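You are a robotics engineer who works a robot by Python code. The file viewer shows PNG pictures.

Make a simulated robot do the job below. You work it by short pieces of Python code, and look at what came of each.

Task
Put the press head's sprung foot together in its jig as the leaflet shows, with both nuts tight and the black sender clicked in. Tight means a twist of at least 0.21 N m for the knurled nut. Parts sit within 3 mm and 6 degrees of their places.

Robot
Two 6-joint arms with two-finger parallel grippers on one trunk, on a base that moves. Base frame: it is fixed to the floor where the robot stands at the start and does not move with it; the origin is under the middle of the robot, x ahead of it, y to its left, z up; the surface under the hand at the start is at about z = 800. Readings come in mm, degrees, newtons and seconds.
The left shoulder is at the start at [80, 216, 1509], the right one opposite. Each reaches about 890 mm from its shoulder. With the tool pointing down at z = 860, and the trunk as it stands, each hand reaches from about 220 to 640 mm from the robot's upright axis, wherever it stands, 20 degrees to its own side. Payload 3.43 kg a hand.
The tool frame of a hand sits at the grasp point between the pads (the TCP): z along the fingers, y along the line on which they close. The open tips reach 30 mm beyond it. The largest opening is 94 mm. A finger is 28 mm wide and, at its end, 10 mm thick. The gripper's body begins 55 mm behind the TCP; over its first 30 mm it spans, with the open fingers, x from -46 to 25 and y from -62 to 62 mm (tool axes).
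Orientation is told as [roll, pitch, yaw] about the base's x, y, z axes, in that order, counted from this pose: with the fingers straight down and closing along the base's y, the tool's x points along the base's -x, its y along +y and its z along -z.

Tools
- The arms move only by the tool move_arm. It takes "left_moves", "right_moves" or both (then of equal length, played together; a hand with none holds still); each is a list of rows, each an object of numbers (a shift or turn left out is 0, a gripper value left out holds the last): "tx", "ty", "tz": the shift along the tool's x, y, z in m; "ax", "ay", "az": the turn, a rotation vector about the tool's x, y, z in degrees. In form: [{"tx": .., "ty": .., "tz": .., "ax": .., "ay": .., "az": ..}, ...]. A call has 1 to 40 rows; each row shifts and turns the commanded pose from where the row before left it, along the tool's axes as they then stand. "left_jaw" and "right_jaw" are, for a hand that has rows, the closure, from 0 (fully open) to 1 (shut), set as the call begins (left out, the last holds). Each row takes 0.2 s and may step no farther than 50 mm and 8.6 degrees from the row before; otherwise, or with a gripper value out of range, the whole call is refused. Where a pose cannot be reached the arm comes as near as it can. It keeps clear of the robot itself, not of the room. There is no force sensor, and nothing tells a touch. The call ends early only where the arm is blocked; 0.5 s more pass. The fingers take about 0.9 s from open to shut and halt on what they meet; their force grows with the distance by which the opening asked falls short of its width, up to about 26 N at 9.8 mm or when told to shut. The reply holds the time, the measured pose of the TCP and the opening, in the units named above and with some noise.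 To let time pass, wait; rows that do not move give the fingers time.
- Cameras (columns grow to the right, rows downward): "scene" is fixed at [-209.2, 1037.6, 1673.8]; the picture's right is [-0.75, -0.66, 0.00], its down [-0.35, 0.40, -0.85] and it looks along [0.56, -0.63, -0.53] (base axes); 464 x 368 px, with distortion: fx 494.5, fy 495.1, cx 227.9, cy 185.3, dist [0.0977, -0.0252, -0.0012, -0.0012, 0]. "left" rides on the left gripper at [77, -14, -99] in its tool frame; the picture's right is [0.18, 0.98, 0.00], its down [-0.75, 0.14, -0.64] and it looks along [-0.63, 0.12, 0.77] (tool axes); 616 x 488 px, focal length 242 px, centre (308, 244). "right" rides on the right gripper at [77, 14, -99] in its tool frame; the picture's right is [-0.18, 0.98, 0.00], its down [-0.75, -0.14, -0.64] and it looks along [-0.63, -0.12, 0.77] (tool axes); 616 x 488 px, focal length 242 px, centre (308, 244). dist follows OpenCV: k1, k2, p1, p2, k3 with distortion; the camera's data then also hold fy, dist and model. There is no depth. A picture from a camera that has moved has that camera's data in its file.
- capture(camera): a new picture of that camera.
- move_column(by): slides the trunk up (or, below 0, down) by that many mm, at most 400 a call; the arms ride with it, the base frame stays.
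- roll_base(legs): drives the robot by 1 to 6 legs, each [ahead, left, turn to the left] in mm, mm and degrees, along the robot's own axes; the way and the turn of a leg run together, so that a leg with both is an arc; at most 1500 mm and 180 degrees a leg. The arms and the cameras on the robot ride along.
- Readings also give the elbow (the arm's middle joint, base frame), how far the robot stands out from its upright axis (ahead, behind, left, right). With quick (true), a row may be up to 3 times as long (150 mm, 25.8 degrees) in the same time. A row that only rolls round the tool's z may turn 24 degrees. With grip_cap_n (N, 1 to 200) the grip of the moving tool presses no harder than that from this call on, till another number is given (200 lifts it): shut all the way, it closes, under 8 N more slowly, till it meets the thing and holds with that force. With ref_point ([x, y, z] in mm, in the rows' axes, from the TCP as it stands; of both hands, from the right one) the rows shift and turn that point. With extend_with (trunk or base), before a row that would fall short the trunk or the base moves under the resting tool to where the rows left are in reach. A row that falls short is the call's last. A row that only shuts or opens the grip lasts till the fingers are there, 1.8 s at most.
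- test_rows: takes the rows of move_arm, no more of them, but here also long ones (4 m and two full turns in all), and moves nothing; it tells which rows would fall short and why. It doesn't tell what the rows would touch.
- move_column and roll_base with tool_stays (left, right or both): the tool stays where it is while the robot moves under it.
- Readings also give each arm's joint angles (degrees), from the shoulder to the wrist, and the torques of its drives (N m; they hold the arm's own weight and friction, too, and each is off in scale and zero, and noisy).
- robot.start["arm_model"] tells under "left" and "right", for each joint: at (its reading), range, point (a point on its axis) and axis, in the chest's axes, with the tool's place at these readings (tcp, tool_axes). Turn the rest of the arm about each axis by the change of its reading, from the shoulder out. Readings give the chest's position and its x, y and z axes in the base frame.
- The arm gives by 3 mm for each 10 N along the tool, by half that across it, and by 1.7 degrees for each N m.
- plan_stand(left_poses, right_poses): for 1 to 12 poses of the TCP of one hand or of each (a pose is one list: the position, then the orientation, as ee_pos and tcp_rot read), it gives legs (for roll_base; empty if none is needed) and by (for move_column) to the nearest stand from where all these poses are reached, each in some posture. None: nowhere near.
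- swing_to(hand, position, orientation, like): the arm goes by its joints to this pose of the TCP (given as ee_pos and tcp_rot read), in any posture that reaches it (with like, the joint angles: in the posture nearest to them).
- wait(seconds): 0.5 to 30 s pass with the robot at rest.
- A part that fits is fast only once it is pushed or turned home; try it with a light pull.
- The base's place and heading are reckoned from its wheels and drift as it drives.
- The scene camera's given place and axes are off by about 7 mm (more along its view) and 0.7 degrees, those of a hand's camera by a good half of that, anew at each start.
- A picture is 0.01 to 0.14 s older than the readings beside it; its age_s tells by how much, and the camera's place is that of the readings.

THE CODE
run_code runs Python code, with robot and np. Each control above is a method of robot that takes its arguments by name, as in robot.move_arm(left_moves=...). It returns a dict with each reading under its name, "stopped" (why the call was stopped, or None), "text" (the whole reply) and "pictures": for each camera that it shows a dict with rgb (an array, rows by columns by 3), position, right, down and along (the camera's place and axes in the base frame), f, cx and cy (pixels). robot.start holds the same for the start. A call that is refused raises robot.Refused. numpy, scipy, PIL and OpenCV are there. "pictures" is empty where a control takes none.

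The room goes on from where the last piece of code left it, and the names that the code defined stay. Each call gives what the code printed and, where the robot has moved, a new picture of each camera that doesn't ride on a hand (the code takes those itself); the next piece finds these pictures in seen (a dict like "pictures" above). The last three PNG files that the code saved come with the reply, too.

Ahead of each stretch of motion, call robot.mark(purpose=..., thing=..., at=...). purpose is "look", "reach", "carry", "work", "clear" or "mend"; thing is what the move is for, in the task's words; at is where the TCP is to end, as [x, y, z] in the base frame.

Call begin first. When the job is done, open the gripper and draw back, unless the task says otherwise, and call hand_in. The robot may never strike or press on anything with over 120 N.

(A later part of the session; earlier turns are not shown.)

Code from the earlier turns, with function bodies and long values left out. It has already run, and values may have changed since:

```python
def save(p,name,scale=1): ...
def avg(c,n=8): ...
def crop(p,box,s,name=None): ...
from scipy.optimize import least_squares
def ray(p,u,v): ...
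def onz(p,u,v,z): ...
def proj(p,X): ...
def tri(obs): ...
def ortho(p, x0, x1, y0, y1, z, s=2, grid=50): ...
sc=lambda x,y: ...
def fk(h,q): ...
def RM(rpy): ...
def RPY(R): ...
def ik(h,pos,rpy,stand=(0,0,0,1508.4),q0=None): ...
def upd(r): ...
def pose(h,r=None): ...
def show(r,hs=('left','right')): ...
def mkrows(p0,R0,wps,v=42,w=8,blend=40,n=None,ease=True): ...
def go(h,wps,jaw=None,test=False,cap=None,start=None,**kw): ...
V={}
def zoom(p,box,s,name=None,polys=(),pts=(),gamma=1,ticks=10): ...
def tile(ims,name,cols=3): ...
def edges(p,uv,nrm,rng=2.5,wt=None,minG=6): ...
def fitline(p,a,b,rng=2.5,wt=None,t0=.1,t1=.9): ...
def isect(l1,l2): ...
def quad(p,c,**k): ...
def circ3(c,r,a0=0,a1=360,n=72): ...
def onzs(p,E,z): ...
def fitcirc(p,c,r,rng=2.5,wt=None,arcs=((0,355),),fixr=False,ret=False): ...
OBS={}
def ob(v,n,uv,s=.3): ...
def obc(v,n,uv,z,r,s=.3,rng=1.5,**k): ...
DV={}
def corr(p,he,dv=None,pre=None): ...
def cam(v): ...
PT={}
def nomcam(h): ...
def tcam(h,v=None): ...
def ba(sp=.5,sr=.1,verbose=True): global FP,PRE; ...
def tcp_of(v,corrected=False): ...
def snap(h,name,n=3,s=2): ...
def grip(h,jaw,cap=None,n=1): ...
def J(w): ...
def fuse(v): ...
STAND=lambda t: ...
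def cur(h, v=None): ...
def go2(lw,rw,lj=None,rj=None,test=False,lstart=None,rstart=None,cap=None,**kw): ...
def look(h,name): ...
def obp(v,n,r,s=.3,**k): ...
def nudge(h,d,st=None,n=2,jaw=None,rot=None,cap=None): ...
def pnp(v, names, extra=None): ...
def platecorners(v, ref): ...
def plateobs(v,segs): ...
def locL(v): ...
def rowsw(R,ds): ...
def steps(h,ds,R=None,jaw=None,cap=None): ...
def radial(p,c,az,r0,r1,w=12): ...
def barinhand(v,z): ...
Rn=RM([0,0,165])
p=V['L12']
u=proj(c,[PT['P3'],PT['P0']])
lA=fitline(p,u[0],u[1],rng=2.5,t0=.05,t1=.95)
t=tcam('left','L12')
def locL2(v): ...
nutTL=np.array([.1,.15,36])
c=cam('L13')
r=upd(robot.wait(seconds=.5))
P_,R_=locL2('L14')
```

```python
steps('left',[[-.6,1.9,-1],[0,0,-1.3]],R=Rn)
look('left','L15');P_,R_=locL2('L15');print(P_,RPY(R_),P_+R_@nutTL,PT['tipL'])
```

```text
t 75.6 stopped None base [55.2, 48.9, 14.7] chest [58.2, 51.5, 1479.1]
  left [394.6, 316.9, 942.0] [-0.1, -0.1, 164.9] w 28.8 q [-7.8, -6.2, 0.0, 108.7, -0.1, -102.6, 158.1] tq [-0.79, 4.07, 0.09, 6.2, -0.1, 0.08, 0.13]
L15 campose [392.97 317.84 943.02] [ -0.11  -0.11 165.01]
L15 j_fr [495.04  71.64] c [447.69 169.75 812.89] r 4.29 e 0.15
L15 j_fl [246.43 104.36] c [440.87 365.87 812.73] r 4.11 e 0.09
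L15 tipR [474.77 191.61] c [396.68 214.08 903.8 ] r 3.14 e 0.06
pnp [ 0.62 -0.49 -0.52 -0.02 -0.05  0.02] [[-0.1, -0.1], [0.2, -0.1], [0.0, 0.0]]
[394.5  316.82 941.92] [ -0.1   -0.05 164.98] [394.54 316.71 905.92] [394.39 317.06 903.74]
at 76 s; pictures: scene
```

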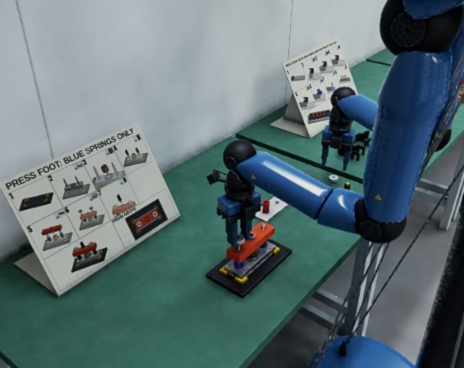

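```python
robot.mark(purpose='work',thing='left knurled nut',at=[394.4,317,936])
steps('left',[[-.1,.3,-2],[0,0,-2],[0,0,-2]],R=Rn)
look('left','L16');P_,R_=locL2('L16');t=tcam('left','L16');print(P_,RPY(R_),P_+R_@nutTL,fitcirc(t,[0,0,21],4.4,rng=3))
zoom('L16',(270,160,360,250),9,'a.png',gamma=.6)
```

```text
t 76.7 stopped None base [55.2, 48.9, 14.7] chest [58.1, 51.0, 1478.6]
  left [393.4, 317.7, 934.5] [-0.1, 0.0, 164.9] w 28.8 q [-7.7, -6.4, 0.0, 107.8, -0.1, -101.4, 158.0] tq [-0.46, 4.34, 0.42, 5.5, -0.05, 0.04, 0.13]
L16 campose [393.07 316.28 936.92] [ -0.04  -0.1  164.96]
L16 j_fr [501.2   70.86] c [448.14 169.02 812.89] r 4.28 e 0.09
L16 j_fl [245.16 104.73] c [441.31 364.87 812.73] r 4.11 e 0.18
L16 tipR [481.84 195.21] c [397.22 213.42 903.8 ] r 3.11 e 0.06
pnp [ 0.28  0.18 -0.27  0.02 -0.04  0.  ] [[-0.1, -0.1], [0.1, -0.1], [-0.0, 0.1]]
[393.58 317.2  935.39] [ -0.1   -0.02 164.94] [393.65 317.09 899.39] (array([-0.21,  0.23, 21.  ]), np.float64(4.257326735100141), 0.09302734207973895)
at 77 s; pictures: scene, a.png
```

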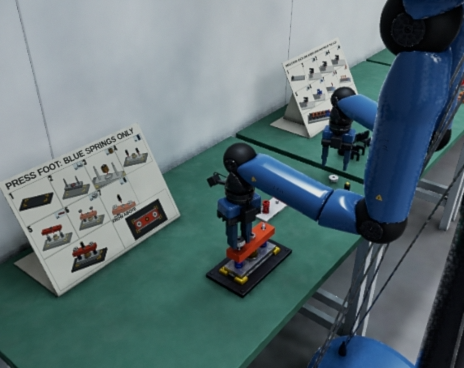

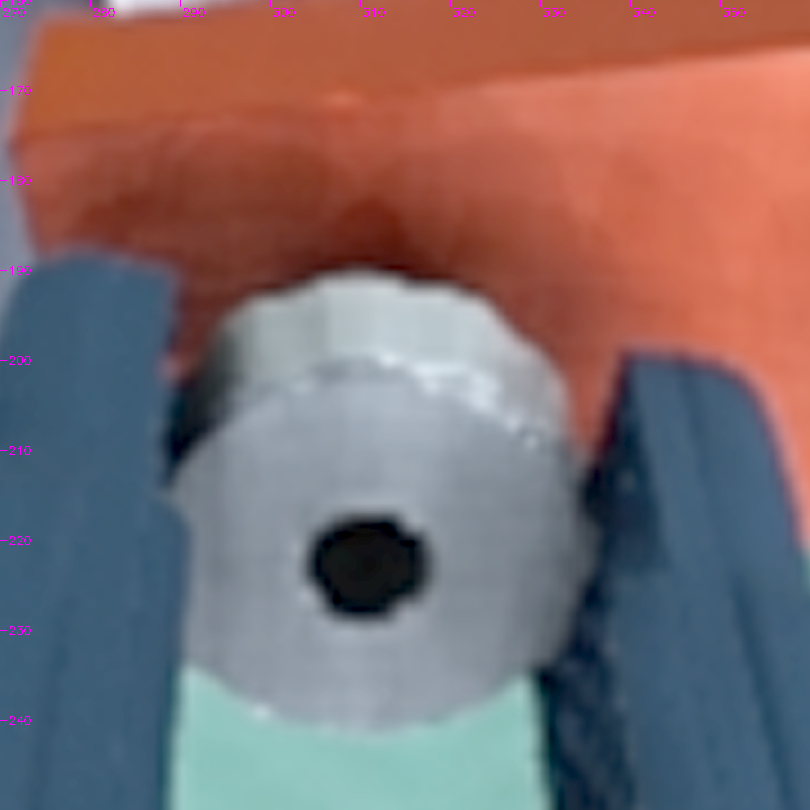

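```python
steps('left',[[.5,0,-2],[0,0,-2],[0,0,-1]],R=Rn)
look('left','L17');P_,R_=locL2('L17');t=tcam('left','L17');print(P_,RPY(R_),P_+R_@nutTL,fitcirc(t,[0,0,21],4.4,rng=3))
zoom('L17',(270,160,360,250),9,'a.png',gamma=.6)
crop(avg('scene',4),(205,205,285,285),10,'b.png')
```

```text
t 77.6 stopped None base [55.2, 48.9, 14.7] chest [58.1, 51.5, 1478.6]
  left [392.7, 317.4, 930.8] [-0.2, -0.1, 164.9] w 28.8 q [-8.0, -6.5, 0.0, 107.1, -0.3, -100.5, 158.3] tq [-0.52, 3.18, 0.1, 5.61, 0.32, 0.0, 0.09]
L17 campose [393.78 317.51 932.83] [ -0.23  -0.14 164.98]
L17 j_fr [504.74  71.9 ] c [447.79 169.77 812.89] r 4.31 e 0.11
L17 j_fl [243.37 106.01] c [441.07 366.39 812.73] r 4.12 e 0.13
L17 tipR [485.67 199.36] c [396.75 213.86 903.8 ] r 3.12 e 0.05
pnp [ 0.29 -0.55 -0.95 -0.07 -0.08  0.03] [[-0.1, -0.3], [0.4, -0.1], [-0.1, 0.1]]
[393.66 316.75 930.76] [ -0.17  -0.03 164.96] [393.73 316.69 894.76] (array([-0.23,  0.22, 21.  ]), np.float64(4.279165231386809), 0.0995178430015482)
at 78 s; pictures: scene, a.png, b.png
```

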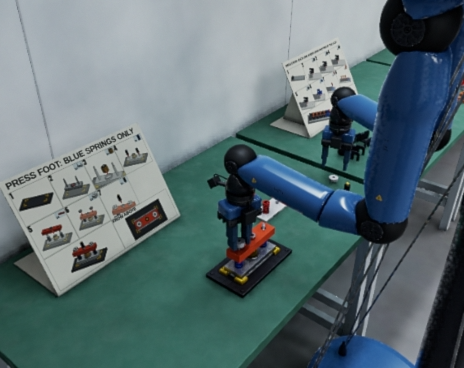

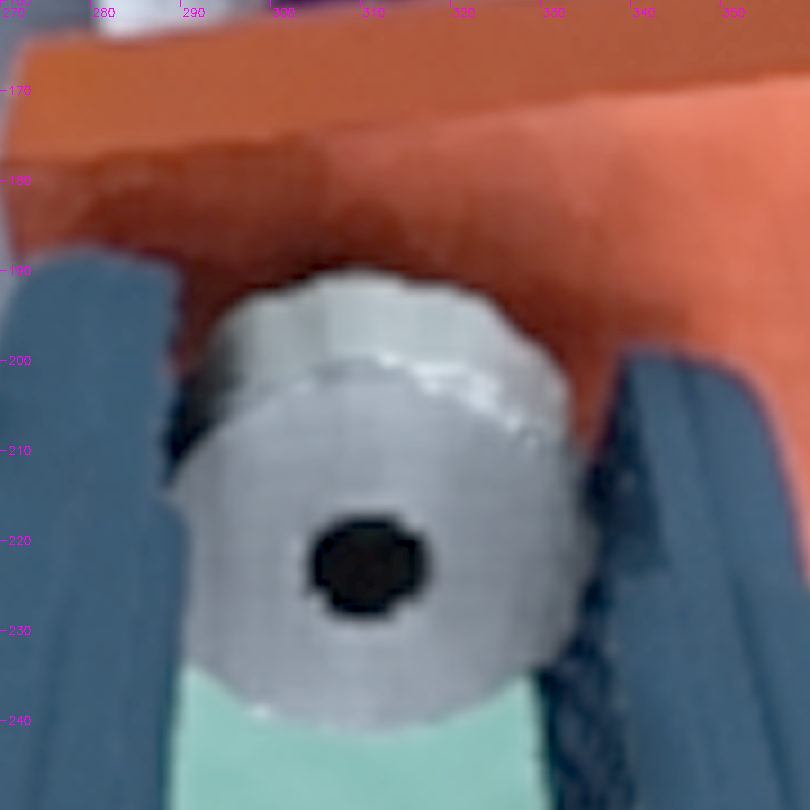

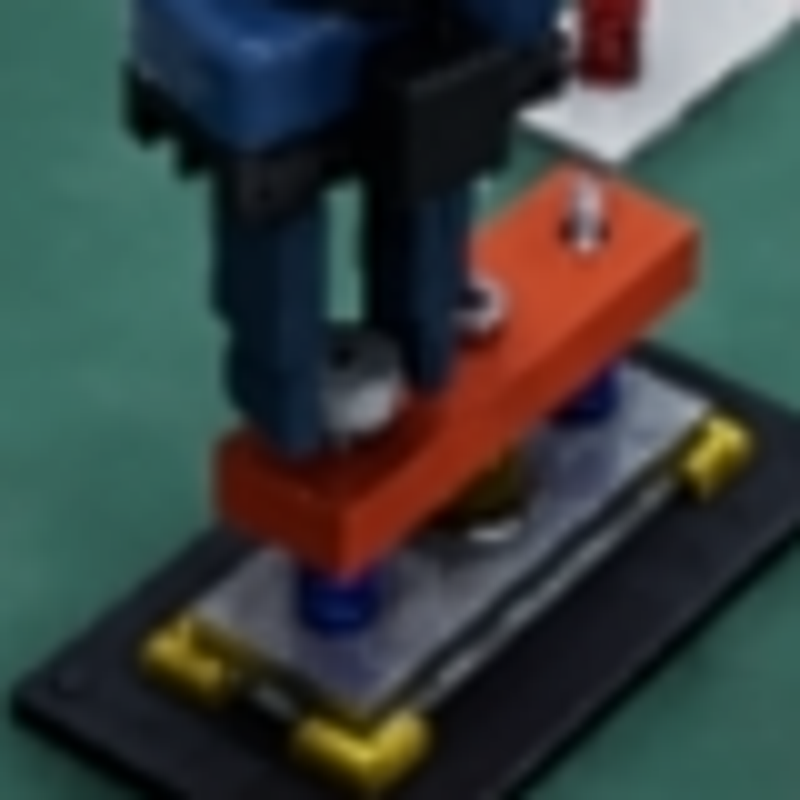

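```python
steps('left',[[.3,.1,-1.5],[0,0,-1.5]],R=Rn)
look('left','L18');P_,R_=locL2('L18');t=tcam('left','L18');print(P_,RPY(R_),P_+R_@nutTL,fitcirc(t,[0,0,21],4.4,rng=3))
zoom('L18',(270,160,360,250),9,'a.png',gamma=.6)
```

```text
t 78.1 stopped None base [55.2, 48.9, 14.7] chest [57.6, 51.1, 1478.7]
  left [393.9, 316.8, 929.8] [-0.2, -0.3, 164.9] w 28.8 q [-7.9, -6.4, 0.0, 106.7, -0.2, -100.4, 158.2] tq [-1.24, 3.7, 0.27, 4.61, 0.6, 0.18, 0.11]
L18 campose [393.48 317.36 931.2 ] [ -0.12  -0.17 165.03]
L18 j_fr [505.98  71.18] c [448.6  169.56 812.89] r 4.29 e 0.10
L18 j_fl [242.95 105.98] c [441.52 365.96 812.73] r 4.20 e 0.13
L18 tipR [487.22 200.07] c [397.42 213.39 903.8 ] r 3.10 e 0.05
pnp [-0.19 -0.14 -0.91 -0.08 -0.06 -0.04] [[0.1, -0.2], [0.4, -0.1], [-0.2, 0.1]]
[393.6  316.85 929.5 ] [ -0.1   -0.16 164.92] [393.58 316.77 893.5 ] (array([-0.18,  0.25, 21.  ]), np.float64(4.2420713063728615), 0.10267589066662319)
at 78 s; pictures: scene, a.png
```

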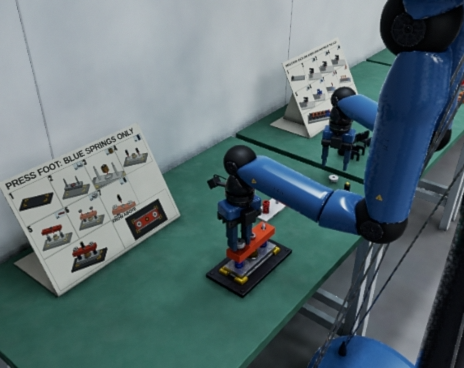

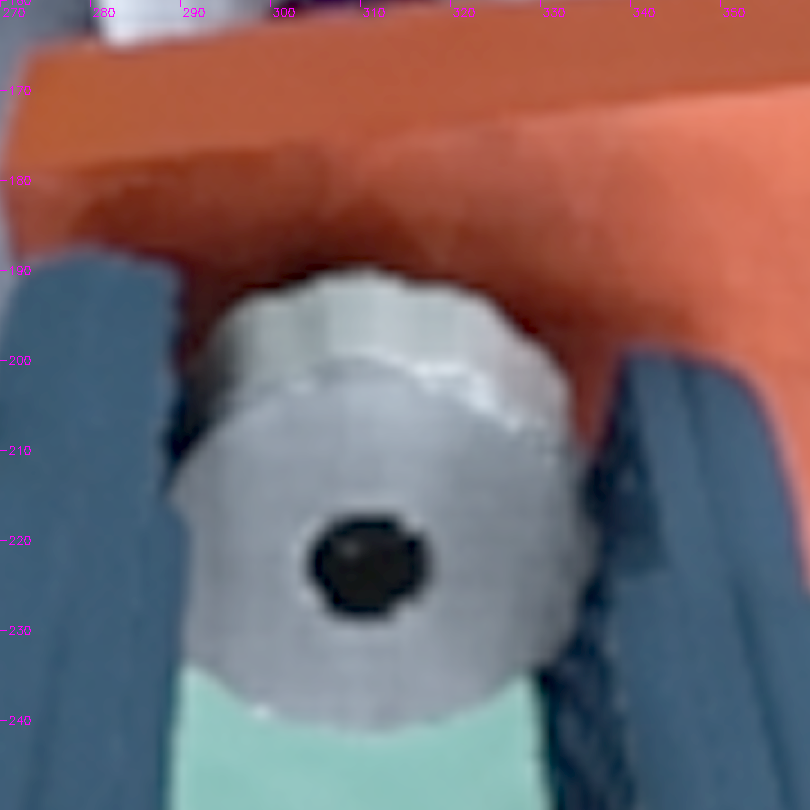

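```python
def roll(h,deg,step=22,jaw=None,dz=0,cap=None,pre=0,d=(0,0)):
    n=int(np.ceil(abs(deg)/step))+1; w=np.ones(n);w[0]=.55;w[-1]=.45;w=w/w.sum()
    rows=[{}]*pre+[dict(az=float(deg*x)) if not dz else dict(az=float(deg*x),tz=float(dz*x/1000)) for x in w]
    a={h+'_moves':rows}
    if dz:a['quick']=True
    if jaw is not None:a[h+'_jaw']=jaw
    if cap is not None:a['grip_cap_n']=cap
    r=upd(robot.move_arm(**a));show(r,(h,));return r
roll('left',165)
look('left','L19');t=tcam('left','L19');print(fitcirc(t,[0,0,21],4.4,rng=3));c=cam('L19')
for n in ['j_fl','j_nl']:obp('L19',n,4.2,rng=3,s=.35)
save(V['L19'],'b.png',2)
zoom('L19',(270,160,360,250),9,'a.png',gamma=.6)
```

```text
t 80.3 stopped None base [55.2, 48.9, 14.7] chest [57.8, 50.7, 1478.6]
  left [395.3, 316.7, 929.6] [0.0, -0.2, 0.1] w 28.8 q [-7.7, -6.4, 0.0, 106.6, 0.1, -100.0, -6.7] tq [-0.73, 3.46, 0.31, 4.83, 0.14, 0.13, 0.05]
L19 campose [395.2  316.65 930.8 ] [ 0.08 -0.21  0.22]
(array([ 0.1 ,  0.03, 21.  ]), np.float64(4.192145087897539), 0.13444424141801203)
L19 j_fl [346.03 211.49] c [440.46 364.77 812.73] r 4.26 e 0.20
L19 j_nl [377.12 110.61] c [345.25 362.17 812.88] r 4.23 e 0.16
at 80 s; pictures: scene, b.png, a.png
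```

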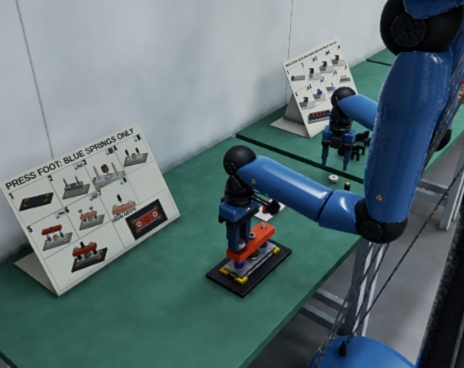

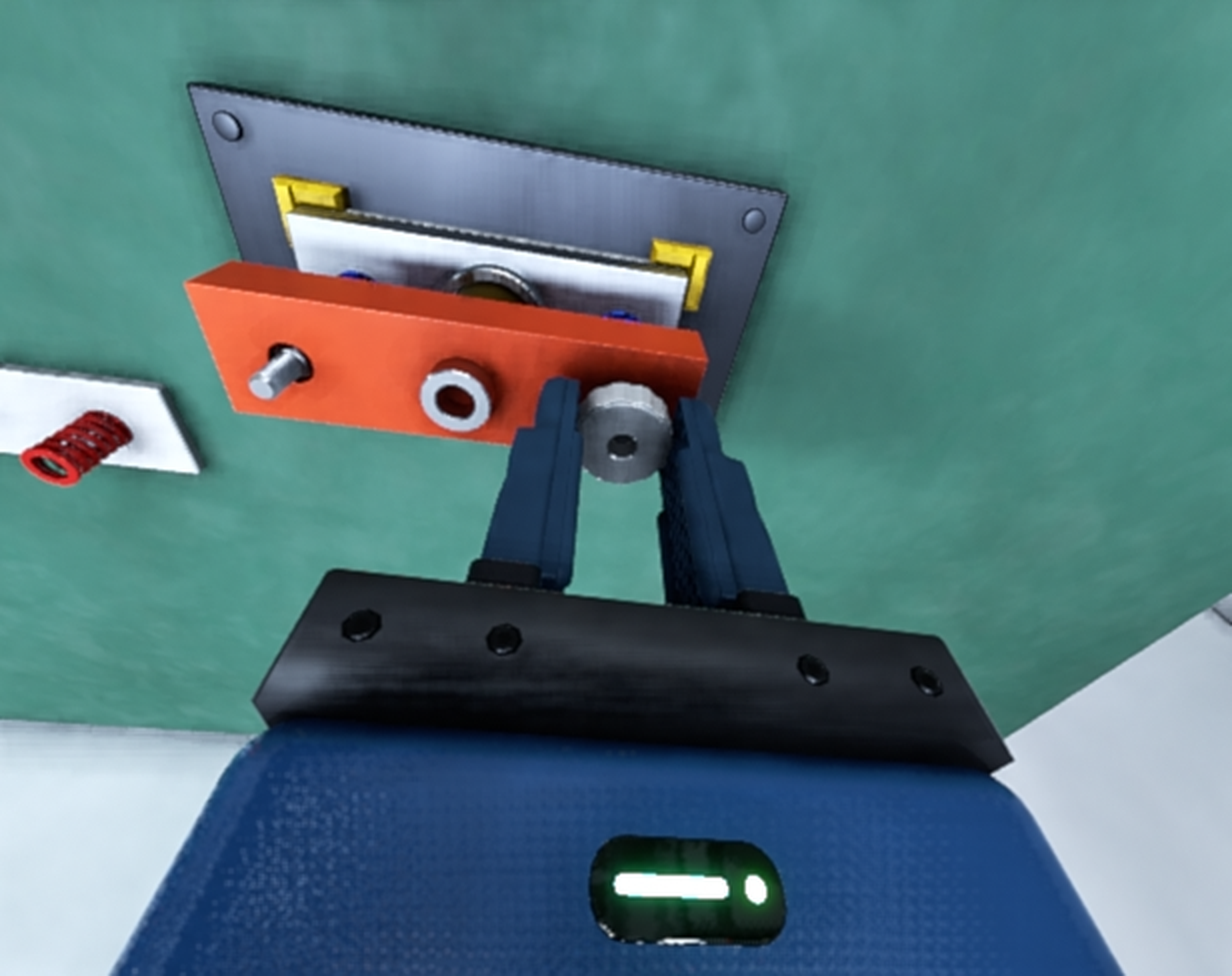

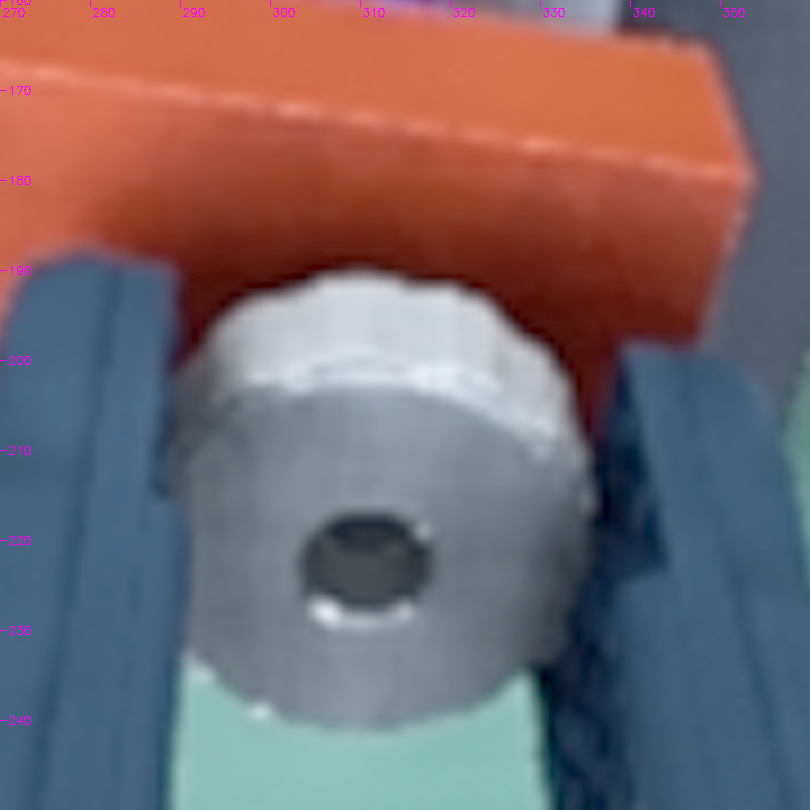

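```python
def vis(v,X,margin=8):
    # is the point in the picture and off the gripper (grip on a nut)?
    u=proj(cam(v),X)[0]
    if not(margin<u[0]<616-margin and margin<u[1]<262):return False
    return not(235<u[0]<395 and u[1]>178)
def loc(v,verbose=False):
    import io,contextlib
    ns=[]
    for n,r_ in [('j_fr',4.2),('j_fl',4.2),('j_nr',4.2),('j_nl',4.2),('tipR',3.05),('tipL',3.05)]:
        if n in SKIP or not vis(v,PT[n]):continue
        p=cam(v);c_,rr,e=fitcirc(p,PT[n],r_,rng=3)
        if abs(rr-r_)<.35 and e<.22: ob(v,n,proj(p,c_)[0],.35);ns.append(n)
    print(v,ns);P_,R_=pnp(v,ns);print('  TCP',P_,RPY(R_));return P_,R_
SKIP={'tipL'};OBS.pop(('L19','j_fl'))
P_,R_=loc('L19')
roll('left',160)
look('left','L20');P_,R_=loc('L20')
zoom('L20',(270,160,360,250),9,'a.png',gamma=.6)
```

```text
L19 ['j_nr', 'j_nl', 'tipR']
pnp [-0.13  0.56 -0.62 -0.14  0.2   0.01] [[-0.2, -0.8], [-0.5, -0.1], [0.7, 0.6]]
  TCP [394.76 317.01 929.27] [-0.1   0.    0.17]
t 82.4 stopped None base [55.2, 49.0, 14.7] chest [57.8, 51.1, 1478.6]
  left [394.8, 316.8, 929.1] [-0.1, -0.1, -160.0] w 28.8 q [-7.8, -6.4, 0.0, 106.5, -0.1, -100.2, -166.7] tq [-0.31, 4.41, 0.08, 6.03, -0.04, 0.13, 0.14]
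L20 campose [394.04 316.97 930.26] [  -0.06   -0.13 -159.87]
Traceback (most recent call last):
  File "code63", line 18, in <module>
    look('left','L20');P_,R_=loc('L20')
                             ~~~^^^^^^^
  File "code63", line 12, in loc
    p=cam(v);c_,rr,e=fitcirc(p,PT[n],r_,rng=3)
                     ~~~~~~~^^^^^^^^^^^^^^^^^^
  File "code9", line 62, in fitcirc
    E,ok=edges(p,uv,n,rng if it==0 else min(rng,1.5),wt); W=onzs(p,E[ok],c[2])[:,:2]
                                                            ~~~~~~~~~~~~~~~~~~^^^^^^
IndexError: too many indices for array: array is 1-dimensional, but 2 were indexed
at 82 s; pictures: scene
```

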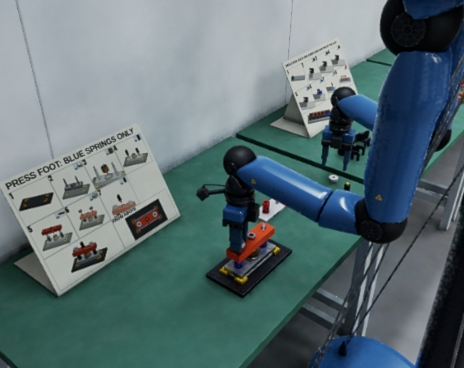

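```python
def loc(v):
    ns=[]
    for n,r_ in [('j_fr',4.2),('j_fl',4.2),('j_nr',4.2),('j_nl',4.2),('tipR',3.05),('tipL',3.05)]:
        if n in SKIP or not vis(v,PT[n]):continue
        p=cam(v)
        try:c_,rr,e=fitcirc(p,PT[n],r_,rng=3)
        except Exception:continue
        if abs(rr-r_)<.35 and e<.22: ob(v,n,proj(p,c_)[0],.35);ns.append(n)
    print(v,ns)
    P_,R_=pnp(v,ns) if ns else tcp_of(v,True);print('  TCP',P_,RPY(R_));return P_,R_
P_,R_=loc('L20')
tile([zoom(v,(275,170,350,250),8,gamma=.6) for v in['L18','L20']],'a.png',2);save(V['L20'],'b.png',2)
```

```text
L20 []
  TCP [394.42 316.88 929.68] [  -0.08   -0.12 -159.93]
at 82 s; pictures: a.png, b.png
```

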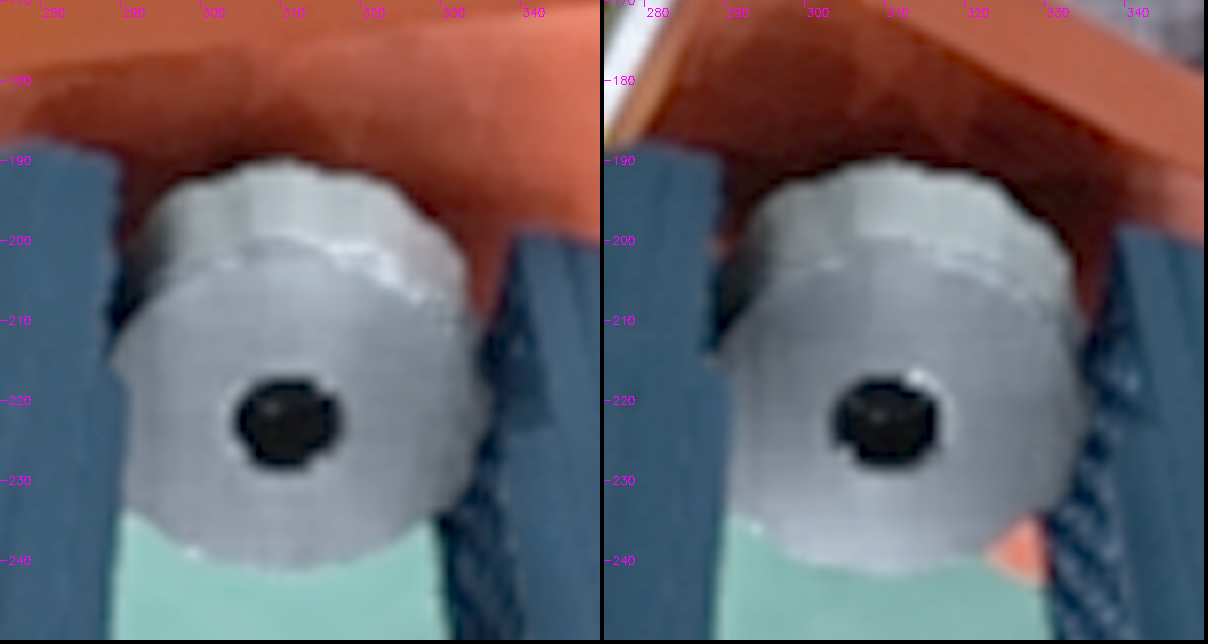

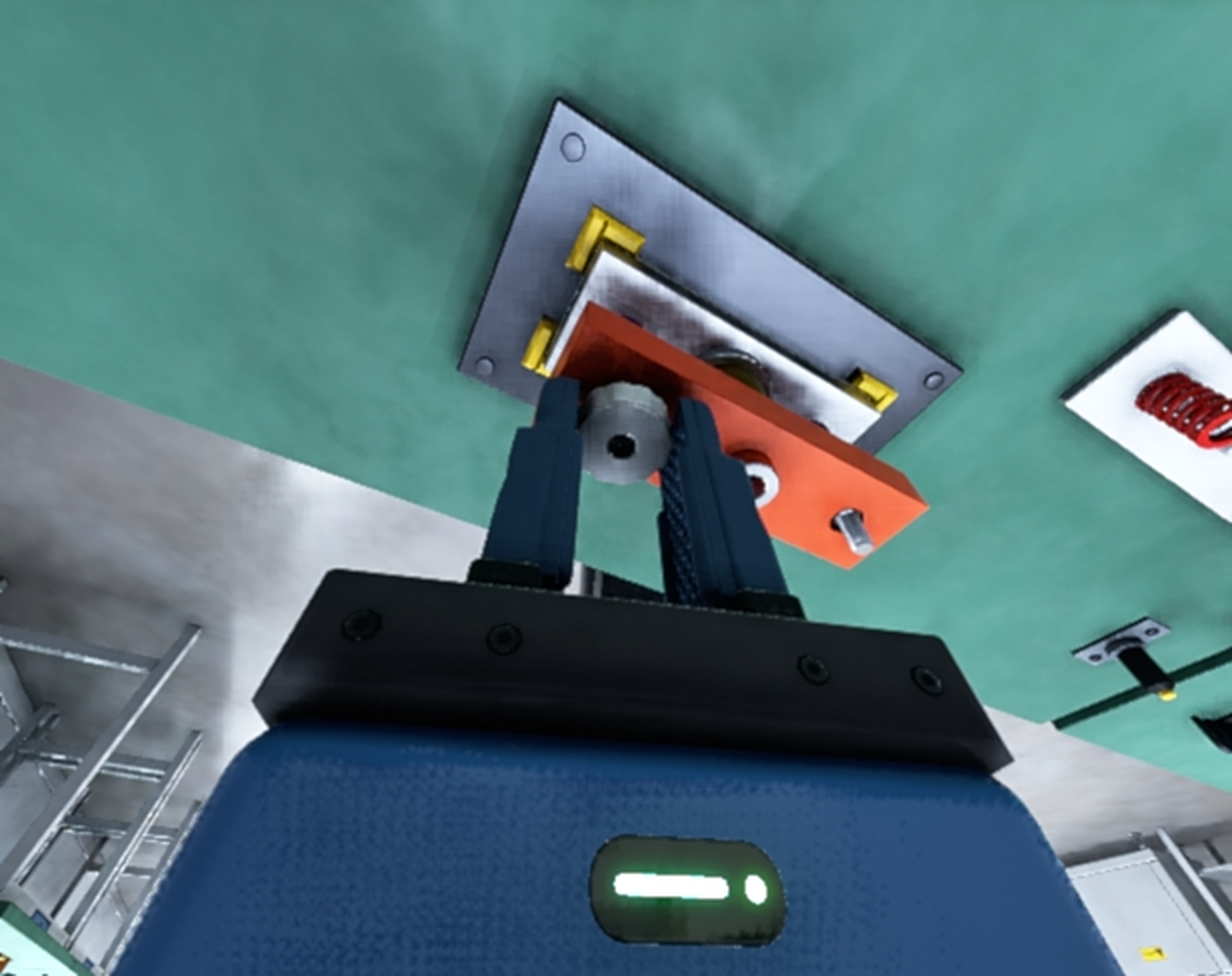

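```python
def back(h,deg,dz=1.,w=39,dxy=None):
    rest=deg-6;n=int(np.ceil((rest-12)/23.5));rows=[{},dict(az=-12.)]+[dict(az=-(rest-12)/n)]*n+[dict(az=-6.,tz=dz/1000)]
    if dxy is not None: rows[-1].update(tx=dxy[0]/1000,ty=dxy[1]/1000)
    r=upd(robot.move_arm(**{h+'_moves':rows,h+'_jaw':J(w)}));show(r,(h,));return r
def fwd(h,deg,cap=None):
    n=int(np.ceil((deg-20)/23));rows=[{},dict(az=12.)]+[dict(az=(deg-20)/n)]*n+[dict(az=8.)]
    a={h+'_moves':rows,h+'_jaw':1.}
    if cap is not None:a['grip_cap_n']=cap
    r=upd(robot.move_arm(**a));show(r,(h,));return r
robot.mark(purpose='work',thing='left knurled nut',at=[394.4,317,927])
back('left',326,dz=.8)
look('left','L21');P_,R_=locL2('L21');print(P_)
def nutz(v,pin):
    c=cam(v);P_,R_=tcp_of(v,True);z=P_[2]-21
    for i in range(3):
        c_,r_,e=fitcirc(c,[*PT[pin][:2],z],4.3,rng=3);o,d=ray(c,*proj(c,c_)[0]);s=(PT[pin][:2]-o[:2])@d[:2]/(d[:2]@d[:2]);X=o+s*d;z=X[2]
    print('nut top',X,'r',round(r_,2),'in tool',(X-P_)@R_);return X
nutz('L21','tipL');nutz('L18','tipL')
fwd('left',326)
look('left','L22')
tile([zoom(v,(265,165,360,250),7,gamma=.6) for v in['L21','L22']],'a.png',2)
```

```text
t 86.6 stopped None base [55.2, 48.9, 14.7] chest [58.2, 51.0, 1478.6]
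  left [394.4, 317.9, 926.7] [-0.2, 0.1, 166.2] w 38.8 q [-7.8, -6.5, 0.0, 106.1, -0.1, -99.6, 159.4] tq [-0.24, 3.92, 0.03, 5.69, -0.05, 0.05, 0.11]
L21 campose [394.18 316.31 929.07] [ -0.17   0.07 166.22]
L21 j_fr [507.17  79.76] c [447.95 168.88 812.89] r 4.26 e 0.14
L21 j_fl [243.5  107.48] c [441.04 366.13 812.73] r 4.15 e 0.13
L21 tipR [487.74 208.19] c [396.42 212.96 903.8 ] r 3.12 e 0.05
pnp [ 0.23 -0.35 -1.55 -0.03 -0.06 -0.  ] [[-0.1, -0.2], [0.4, -0.1], [-0.1, 0.1]]
[394.63 316.71 926.25]
nut top [394.39 317.09 908.28] r 4.34 in tool [-0.36 -0.26 17.97]
nut top [394.37 316.65 910.  ] r 4.19 in tool [ 0.85  0.03 19.49]
t 90.9 stopped None base [55.2, 48.9, 14.7] chest [58.2, 51.4, 1478.5]
  left [394.6, 317.6, 925.1] [-0.1, 0.1, -159.9] w 28.1 q [-7.9, -6.4, 0.0, 105.9, -0.2, -99.4, -166.6] tq [-0.4, 5.64, 0.4, 7.76, -0.13, -0.04, 0.15]
L22 campose [394.62 316.59 927.28] [  -0.17    0.13 -159.69]
at 91 s; pictures: scene, a.png
```

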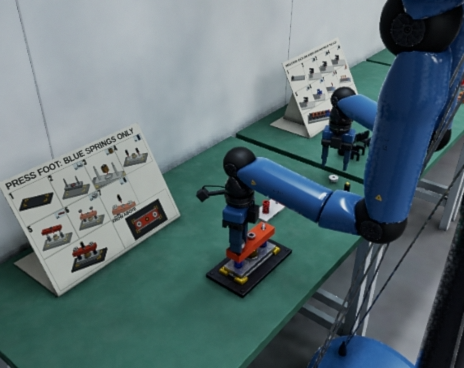

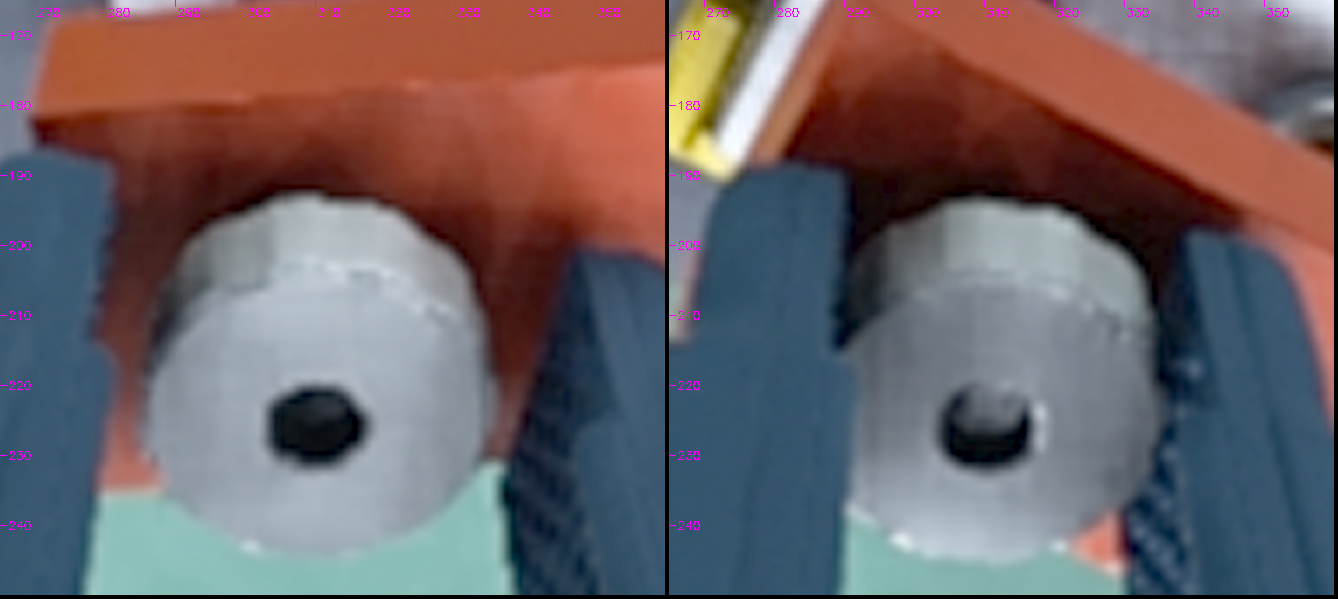

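```python
def bartop(v):
    c=cam(v);P_,R_=tcp_of(v,True);o=[]
    c_,r_,e=fitcirc(c,[396.1,265.6,SZ[0]],10.4,rng=4)
    for i in range(2):
        o_,d=ray(c,*proj(c,c_)[0]);s=(np.array([396.1,265.6])-o_[:2])@d[:2]/(d[:2]@d[:2]);X=o_+s*d;c_,r_,e=fitcirc(c,X,10.4,rng=2)
    SZ[0]=X[2];print('socket top',X,round(r_,2));return X
SZ=[898.5]
bartop('L18');bartop('L21')
back('left',326,dz=1.4)
look('left','L23');P_,R_=locL2('L23');print(P_);nutz('L23','tipL');bartop('L23')
fwd('left',326)
look('left','L24')
tile([zoom(v,(265,165,360,250),7,gamma=.6) for v in['L23','L24']],'a.png',2)
```

```text
socket top [395.86 266.02 898.4 ] 10.26
socket top [395.88 265.96 897.91] 10.32
t 94.9 stopped None base [55.2, 48.9, 14.7] chest [58.0, 51.0, 1478.6]
  left [394.6, 317.7, 926.2] [-0.1, 0.1, 166.1] w 39.3 q [-7.7, -6.4, 0.0, 106.0, -0.1, -99.5, 159.2] tq [-0.35, 4.14, 0.43, 5.64, -0.08, 0.02, 0.04]
L23 campose [393.39 317.72 927.61] [ -0.11  -0.03 166.32]
L23 j_fr [509.42  79.08] c [447.97 168.5  812.89] r 4.30 e 0.13
L23 j_fl [244.32 107.  ] c [441.09 365.63 812.73] r 4.13 e 0.15
L23 tipR [489.94 208.29] c [396.52 212.95 903.8 ] r 3.11 e 0.09
pnp [ 0.32 -0.21 -1.27  0.03 -0.04  0.  ] [[-0.3, -0.2], [0.3, -0.1], [0.0, 0.1]]
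[394.38 317.54 925.59]
nut top [394.4  317.2  906.99] r 4.47 in tool [ 0.08  0.38 18.6 ]
socket top [395.84 266.03 897.79] 10.31
t 99.1 stopped None base [55.2, 48.9, 14.7] chest [57.9, 51.0, 1478.6]
  left [394.2, 317.5, 925.8] [-0.1, -0.1, -160.1] w 27.2 q [-7.7, -6.4, 0.0, 105.9, 0.0, -99.6, -167.1] tq [-0.43, 4.83, 0.35, 7.24, -0.61, 0.52, 0.15]
L24 campose [393.21 317.75 926.6 ] [  -0.09   -0.17 -160.09]
at 99 s; pictures: scene, a.png
```

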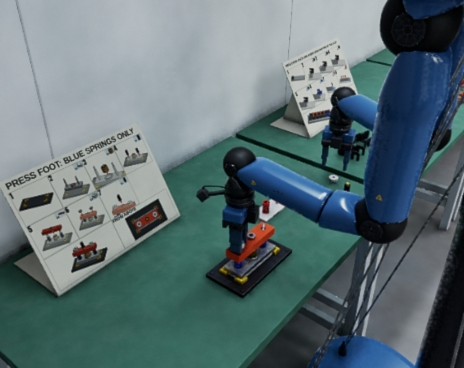

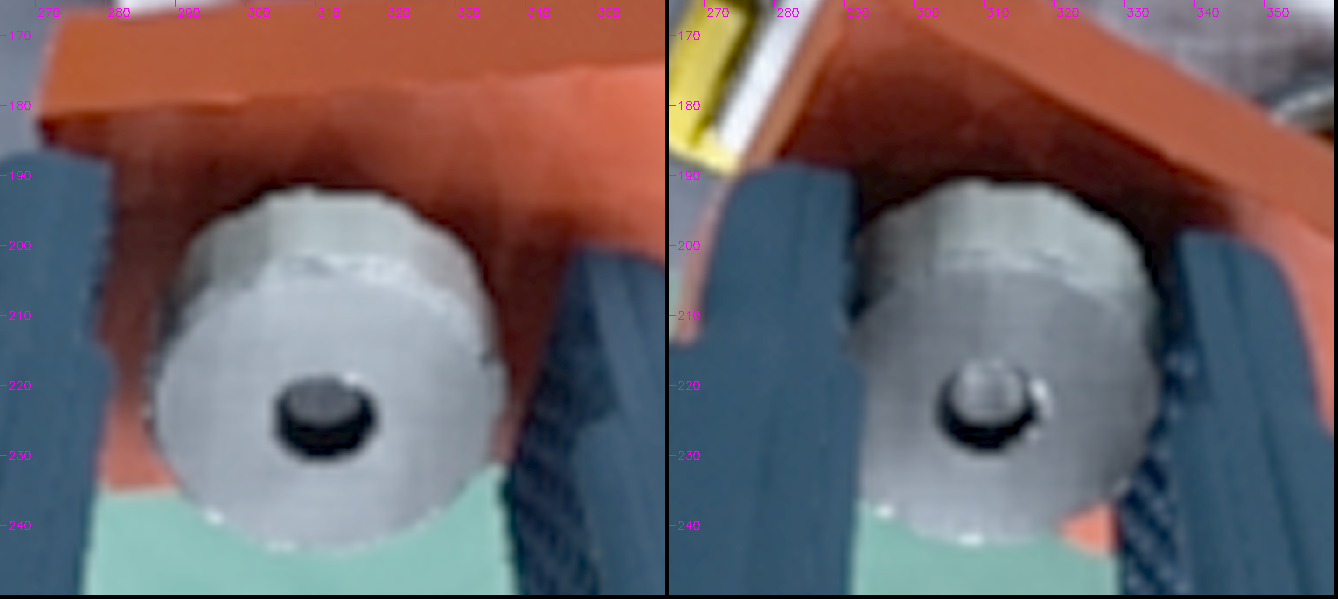

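```python
import io,contextlib
def quiet(f,*a,**k):
    with contextlib.redirect_stdout(io.StringIO()): return f(*a,**k)
NV=[25]
def cycleL(dz=1.3,deg=326):
    back('left',deg,dz=dz)
    a='L%d'%NV[0];b='L%d'%(NV[0]+1);NV[0]+=2
    quiet(look,'left',a);P_,R_=quiet(locL2,a);print(a,P_);nutz(a,'tipL');bartop(a)
    r=fwd('left',deg);quiet(look,'left',b)
    return a,b,r['left_joint torques'][6]
vs=[]
for i in range(2):
    a,b,tq=cycleL();vs+=[a,b]
    if abs(tq-.11)>.15:break
tile([zoom(v,(265,165,360,250),6,gamma=.6) for v in vs],'a.png',2)
```

```text
t 103.3 stopped None base [55.2, 48.9, 14.7] chest [58.1, 51.0, 1478.6]
  left [394.4, 317.3, 924.0] [-0.3, 0.1, 166.1] w 39.0 q [-7.9, -6.5, 0.0, 105.8, -0.3, -99.0, 159.3] tq [-0.27, 3.81, 0.2, 6.25, -0.16, 0.12, 0.13]
L25 [394.9  316.74 924.15]
nut top [394.42 317.56 903.54] r 3.02 in tool [-0.7  -0.54 20.61]
socket top [395.77 266.16 897.87] 10.29
t 108.4 stopped None base [55.2, 48.9, 14.7] chest [58.9, 51.6, 1479.4]
  left [393.8, 317.5, 923.1] [-0.3, 0.0, -160.3] w 28.2 q [-8.1, -6.6, 0.0, 105.8, -0.4, -99.3, -166.8] tq [-0.77, 5.69, 0.24, 8.31, -0.15, 0.0, 0.14]
t 113.2 stopped None base [55.2, 48.9, 14.7] chest [58.1, 51.6, 1478.1]
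  left [395.1, 316.4, 923.7] [0.0, -0.1, 165.9] w 39.5 q [-7.9, -6.4, 0.0, 105.5, -0.1, -99.2, 159.1] tq [-0.29, 4.04, 0.23, 5.95, -0.05, 0.03, 0.07]
L27 [394.73 316.46 923.11]
nut top [394.39 316.87 904.06] r 3.07 in tool [-0.43 -0.3  19.05]
socket top [395.97 265.82 898.55] 10.21
t 117.4 stopped None base [55.2, 48.9, 14.7] chest [58.2, 51.6, 1478.2]
  left [393.1, 317.8, 922.6] [0.3, 0.2, -160.1] w 27.2 q [-7.7, -6.7, 0.0, 105.8, 0.1, -98.9, -167.1] tq [-1.1, 3.45, -0.1, 5.95, 0.15, -0.04, 0.14]
at 117 s; pictures: scene, a.png
```

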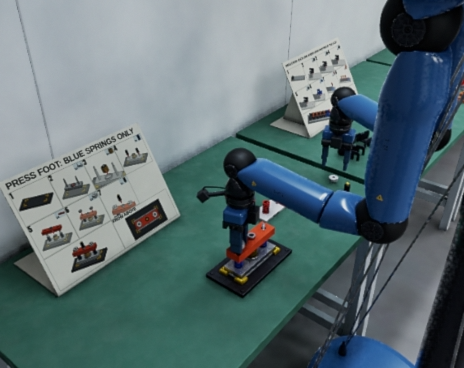

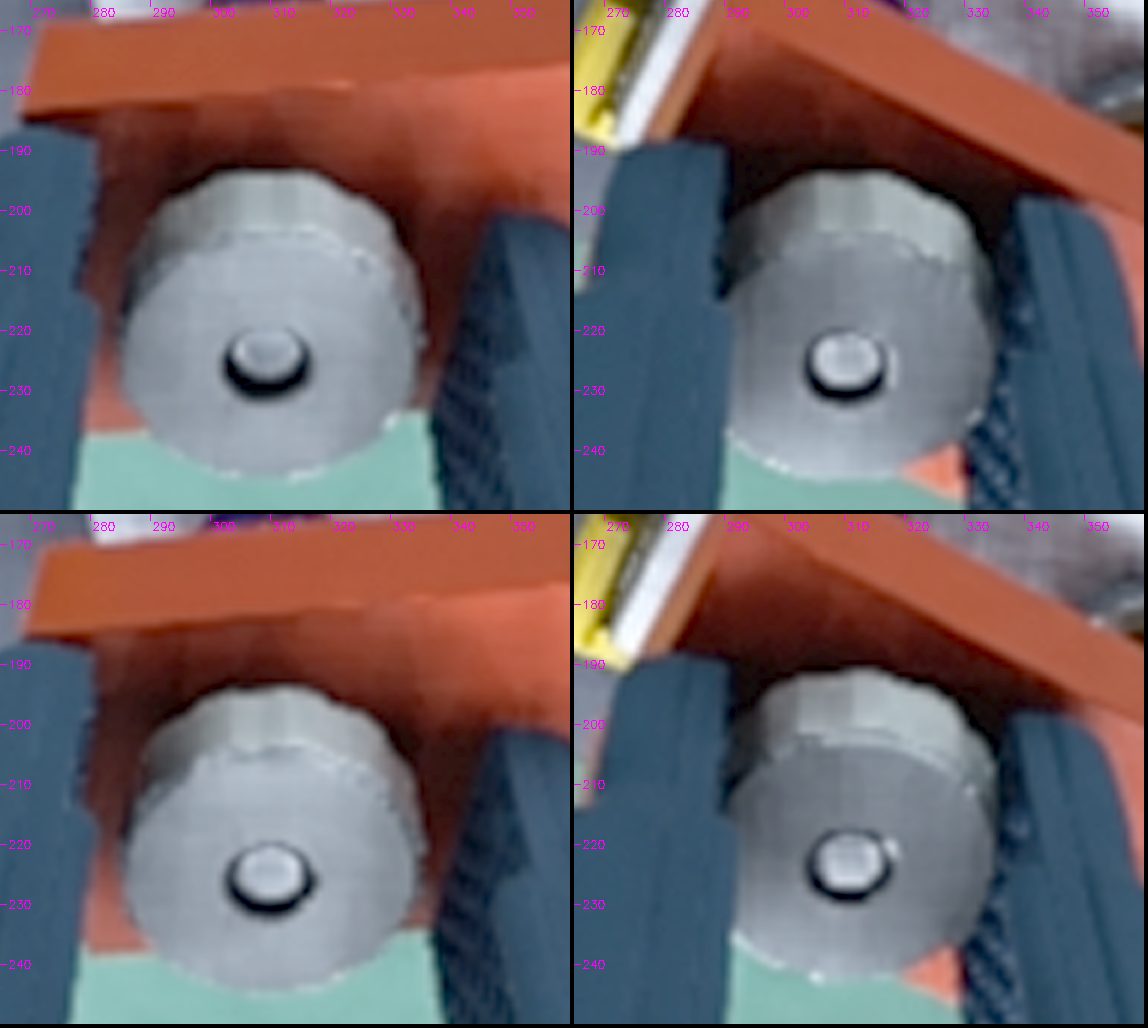

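```python
def nutrel(v,h='left',zt=20):
    t=tcam(h,v);P_,R_=tcp_of(v,True);z=P_[2]-903.8
    tp=fitcirc(t,[0,0,z],3.05,rng=2.5,wt=[-1,-1,-1],fixr=True)[0]
    far=fitcirc(t,[tp[0],tp[1],z],15,rng=3,arcs=((150,210),),fixr=True,ret=True)[2]
    near=fitcirc(t,[tp[0],tp[1],z+11],15,rng=3,arcs=((-40,40),),fixr=True,ret=True,wt=[-1,-1,-1])[2]
    def zz(E,z0): return least_squares(lambda x:np.linalg.norm(onzs(t,E,x[0])[:,:2]-tp[:2],axis=1)-15,[z0],loss='soft_l1',f_scale=.3).x[0]
    print(v,'tip',tp,'top above tip %.2f'%(z-zz(far,z)),'knurl base below tip %.2f'%(zz(near,z+11)-z))
for v in ['L23','L24','L25','L26','L27','L28']:nutrel(v)
tile([zoom(v,(280,183,340,250),9,gamma=.7) for v in['L25','L26','L27','L28']],'a.png',2)
crop(avg('scene',6),(205,205,285,285),10,'b.png')
# pin's shoulder, from the picture in which the plate was held
t=tcam('right','R5');zoom('R5',(245,150,310,245),10,'c.png',polys=[proj(t,circ3([47.1,-.6,-55.6+dz],r_,-100,100)) for dz,r_ in[(0,3),(16,4),(18,6),(20,6)]],gamma=1.5)
```

```text
L23 tip [ 0.59  0.35 21.79] top above tip 3.24 knurl base below tip 7.39
L24 tip [ 0.14 -0.   22.4 ] top above tip 2.24 knurl base below tip 9.13
L25 tip [-0.53 -0.57 20.35] top above tip 0.82 knurl base below tip 9.27
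L26 tip [-0.85  0.01 19.73] top above tip 0.96 knurl base below tip 10.45
L27 tip [-0.6  -0.26 19.31] top above tip -0.08 knurl base below tip 9.95
L28 tip [ 0.64  0.11 19.78] top above tip 0.44 knurl base below tip 10.71
at 117 s; pictures: a.png, b.png, c.png
```

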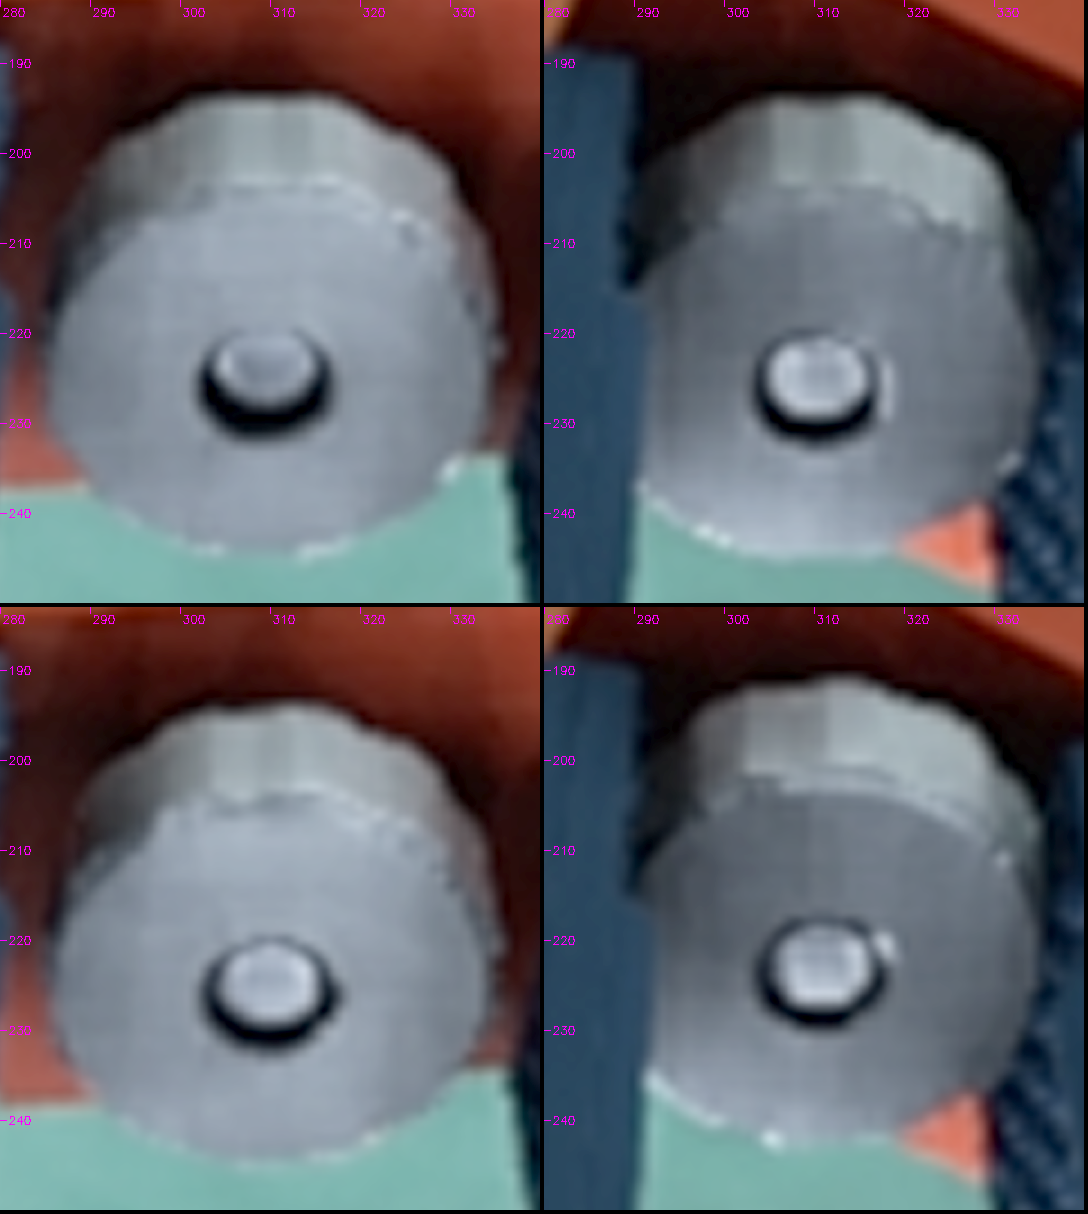

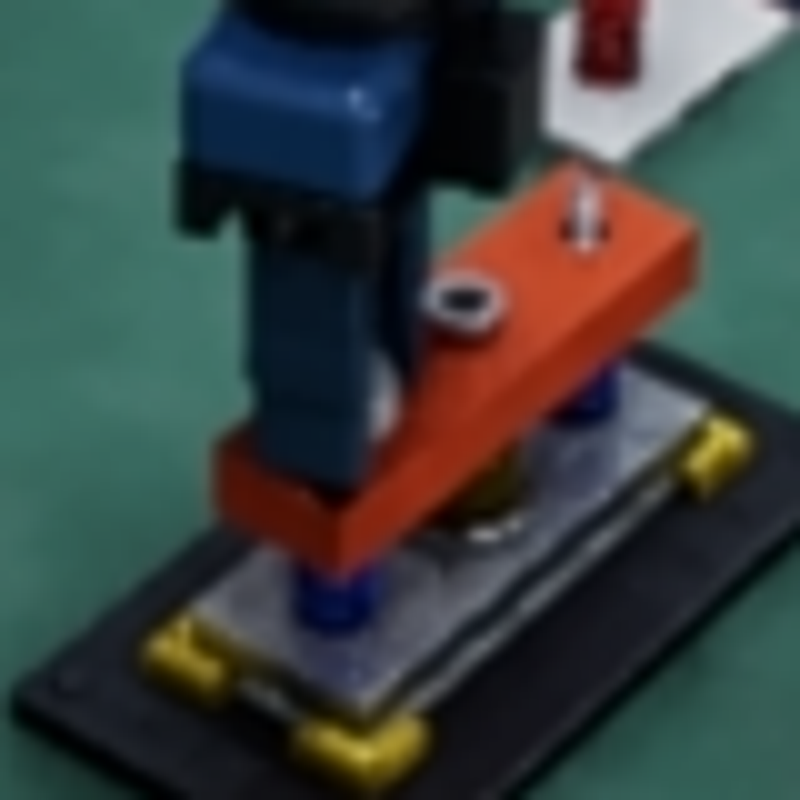

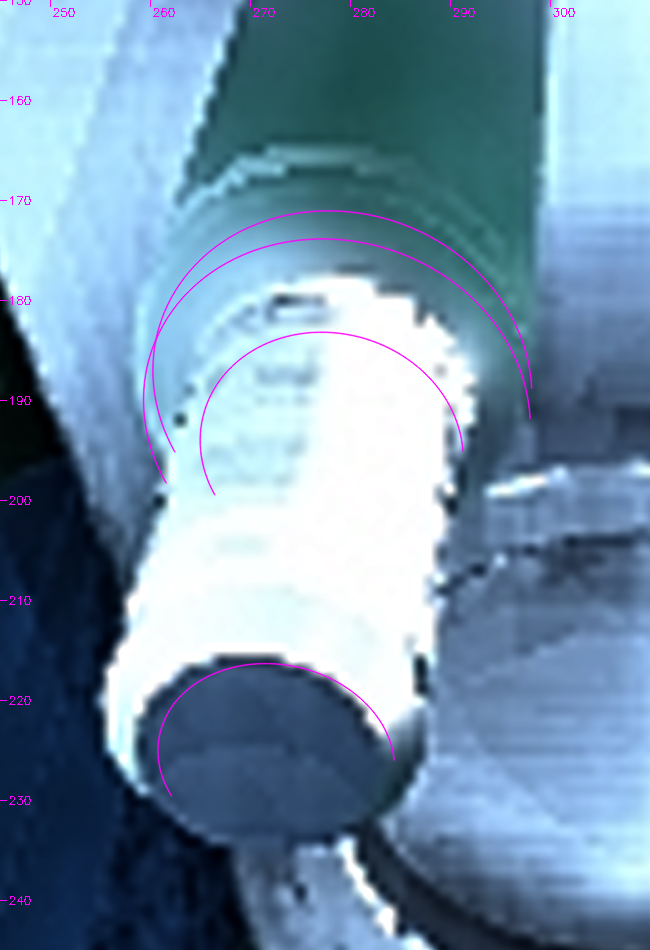

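```python
back('left',120,dz=0)
grip('left',1.0)
quiet(look,'left','L29')
r=upd(robot.move_arm(left_moves=[dict(az=8.)]*4));show(r,('left',))
quiet(look,'left','L30')
for v in ['L29','L30']:nutrel(v)
tile([zoom(v,(280,183,340,250),9,gamma=.7) for v in['L29','L30']],'a.png',2)
```

```text
t 120.1 stopped None base [55.2, 48.9, 14.7] chest [58.0, 51.6, 1478.2]
  left [392.7, 317.7, 922.1] [0.3, 0.1, -39.9] w 39.2 q [-8.0, -6.7, 0.0, 105.7, -0.3, -98.9, -46.7] tq [0.03, 4.33, 0.45, 5.98, -0.1, 0.07, 0.11]
t 121.1 stopped None base [55.2, 48.9, 14.7] chest [58.1, 51.8, 1478.2]
  left [393.9, 318.1, 923.1] [0.4, 0.3, -39.9] w 28.5 q [-7.9, -6.7, 0.0, 105.6, -0.4, -98.8, -46.7] tq [-0.63, 4.23, 0.58, 5.9, 0.0, -0.09, 0.14]
t 122.3 stopped None base [55.3, 48.9, 14.7] chest [58.4, 52.4, 1478.9]
  left [394.2, 319.5, 923.4] [0.5, 0.1, -72.0] w 27.1 q [-7.7, -6.7, 0.0, 105.8, -0.3, -98.7, -78.9] tq [-0.66, 3.78, 0.59, 5.58, 0.13, -0.35, -0.05]
L29 tip [-1.66  0.12 19.4 ] top above tip 0.76 knurl base below tip 10.49
L30 tip [-2.37  0.1  20.17] top above tip 0.80 knurl base below tip 10.77
at 122 s; pictures: scene, a.png
```

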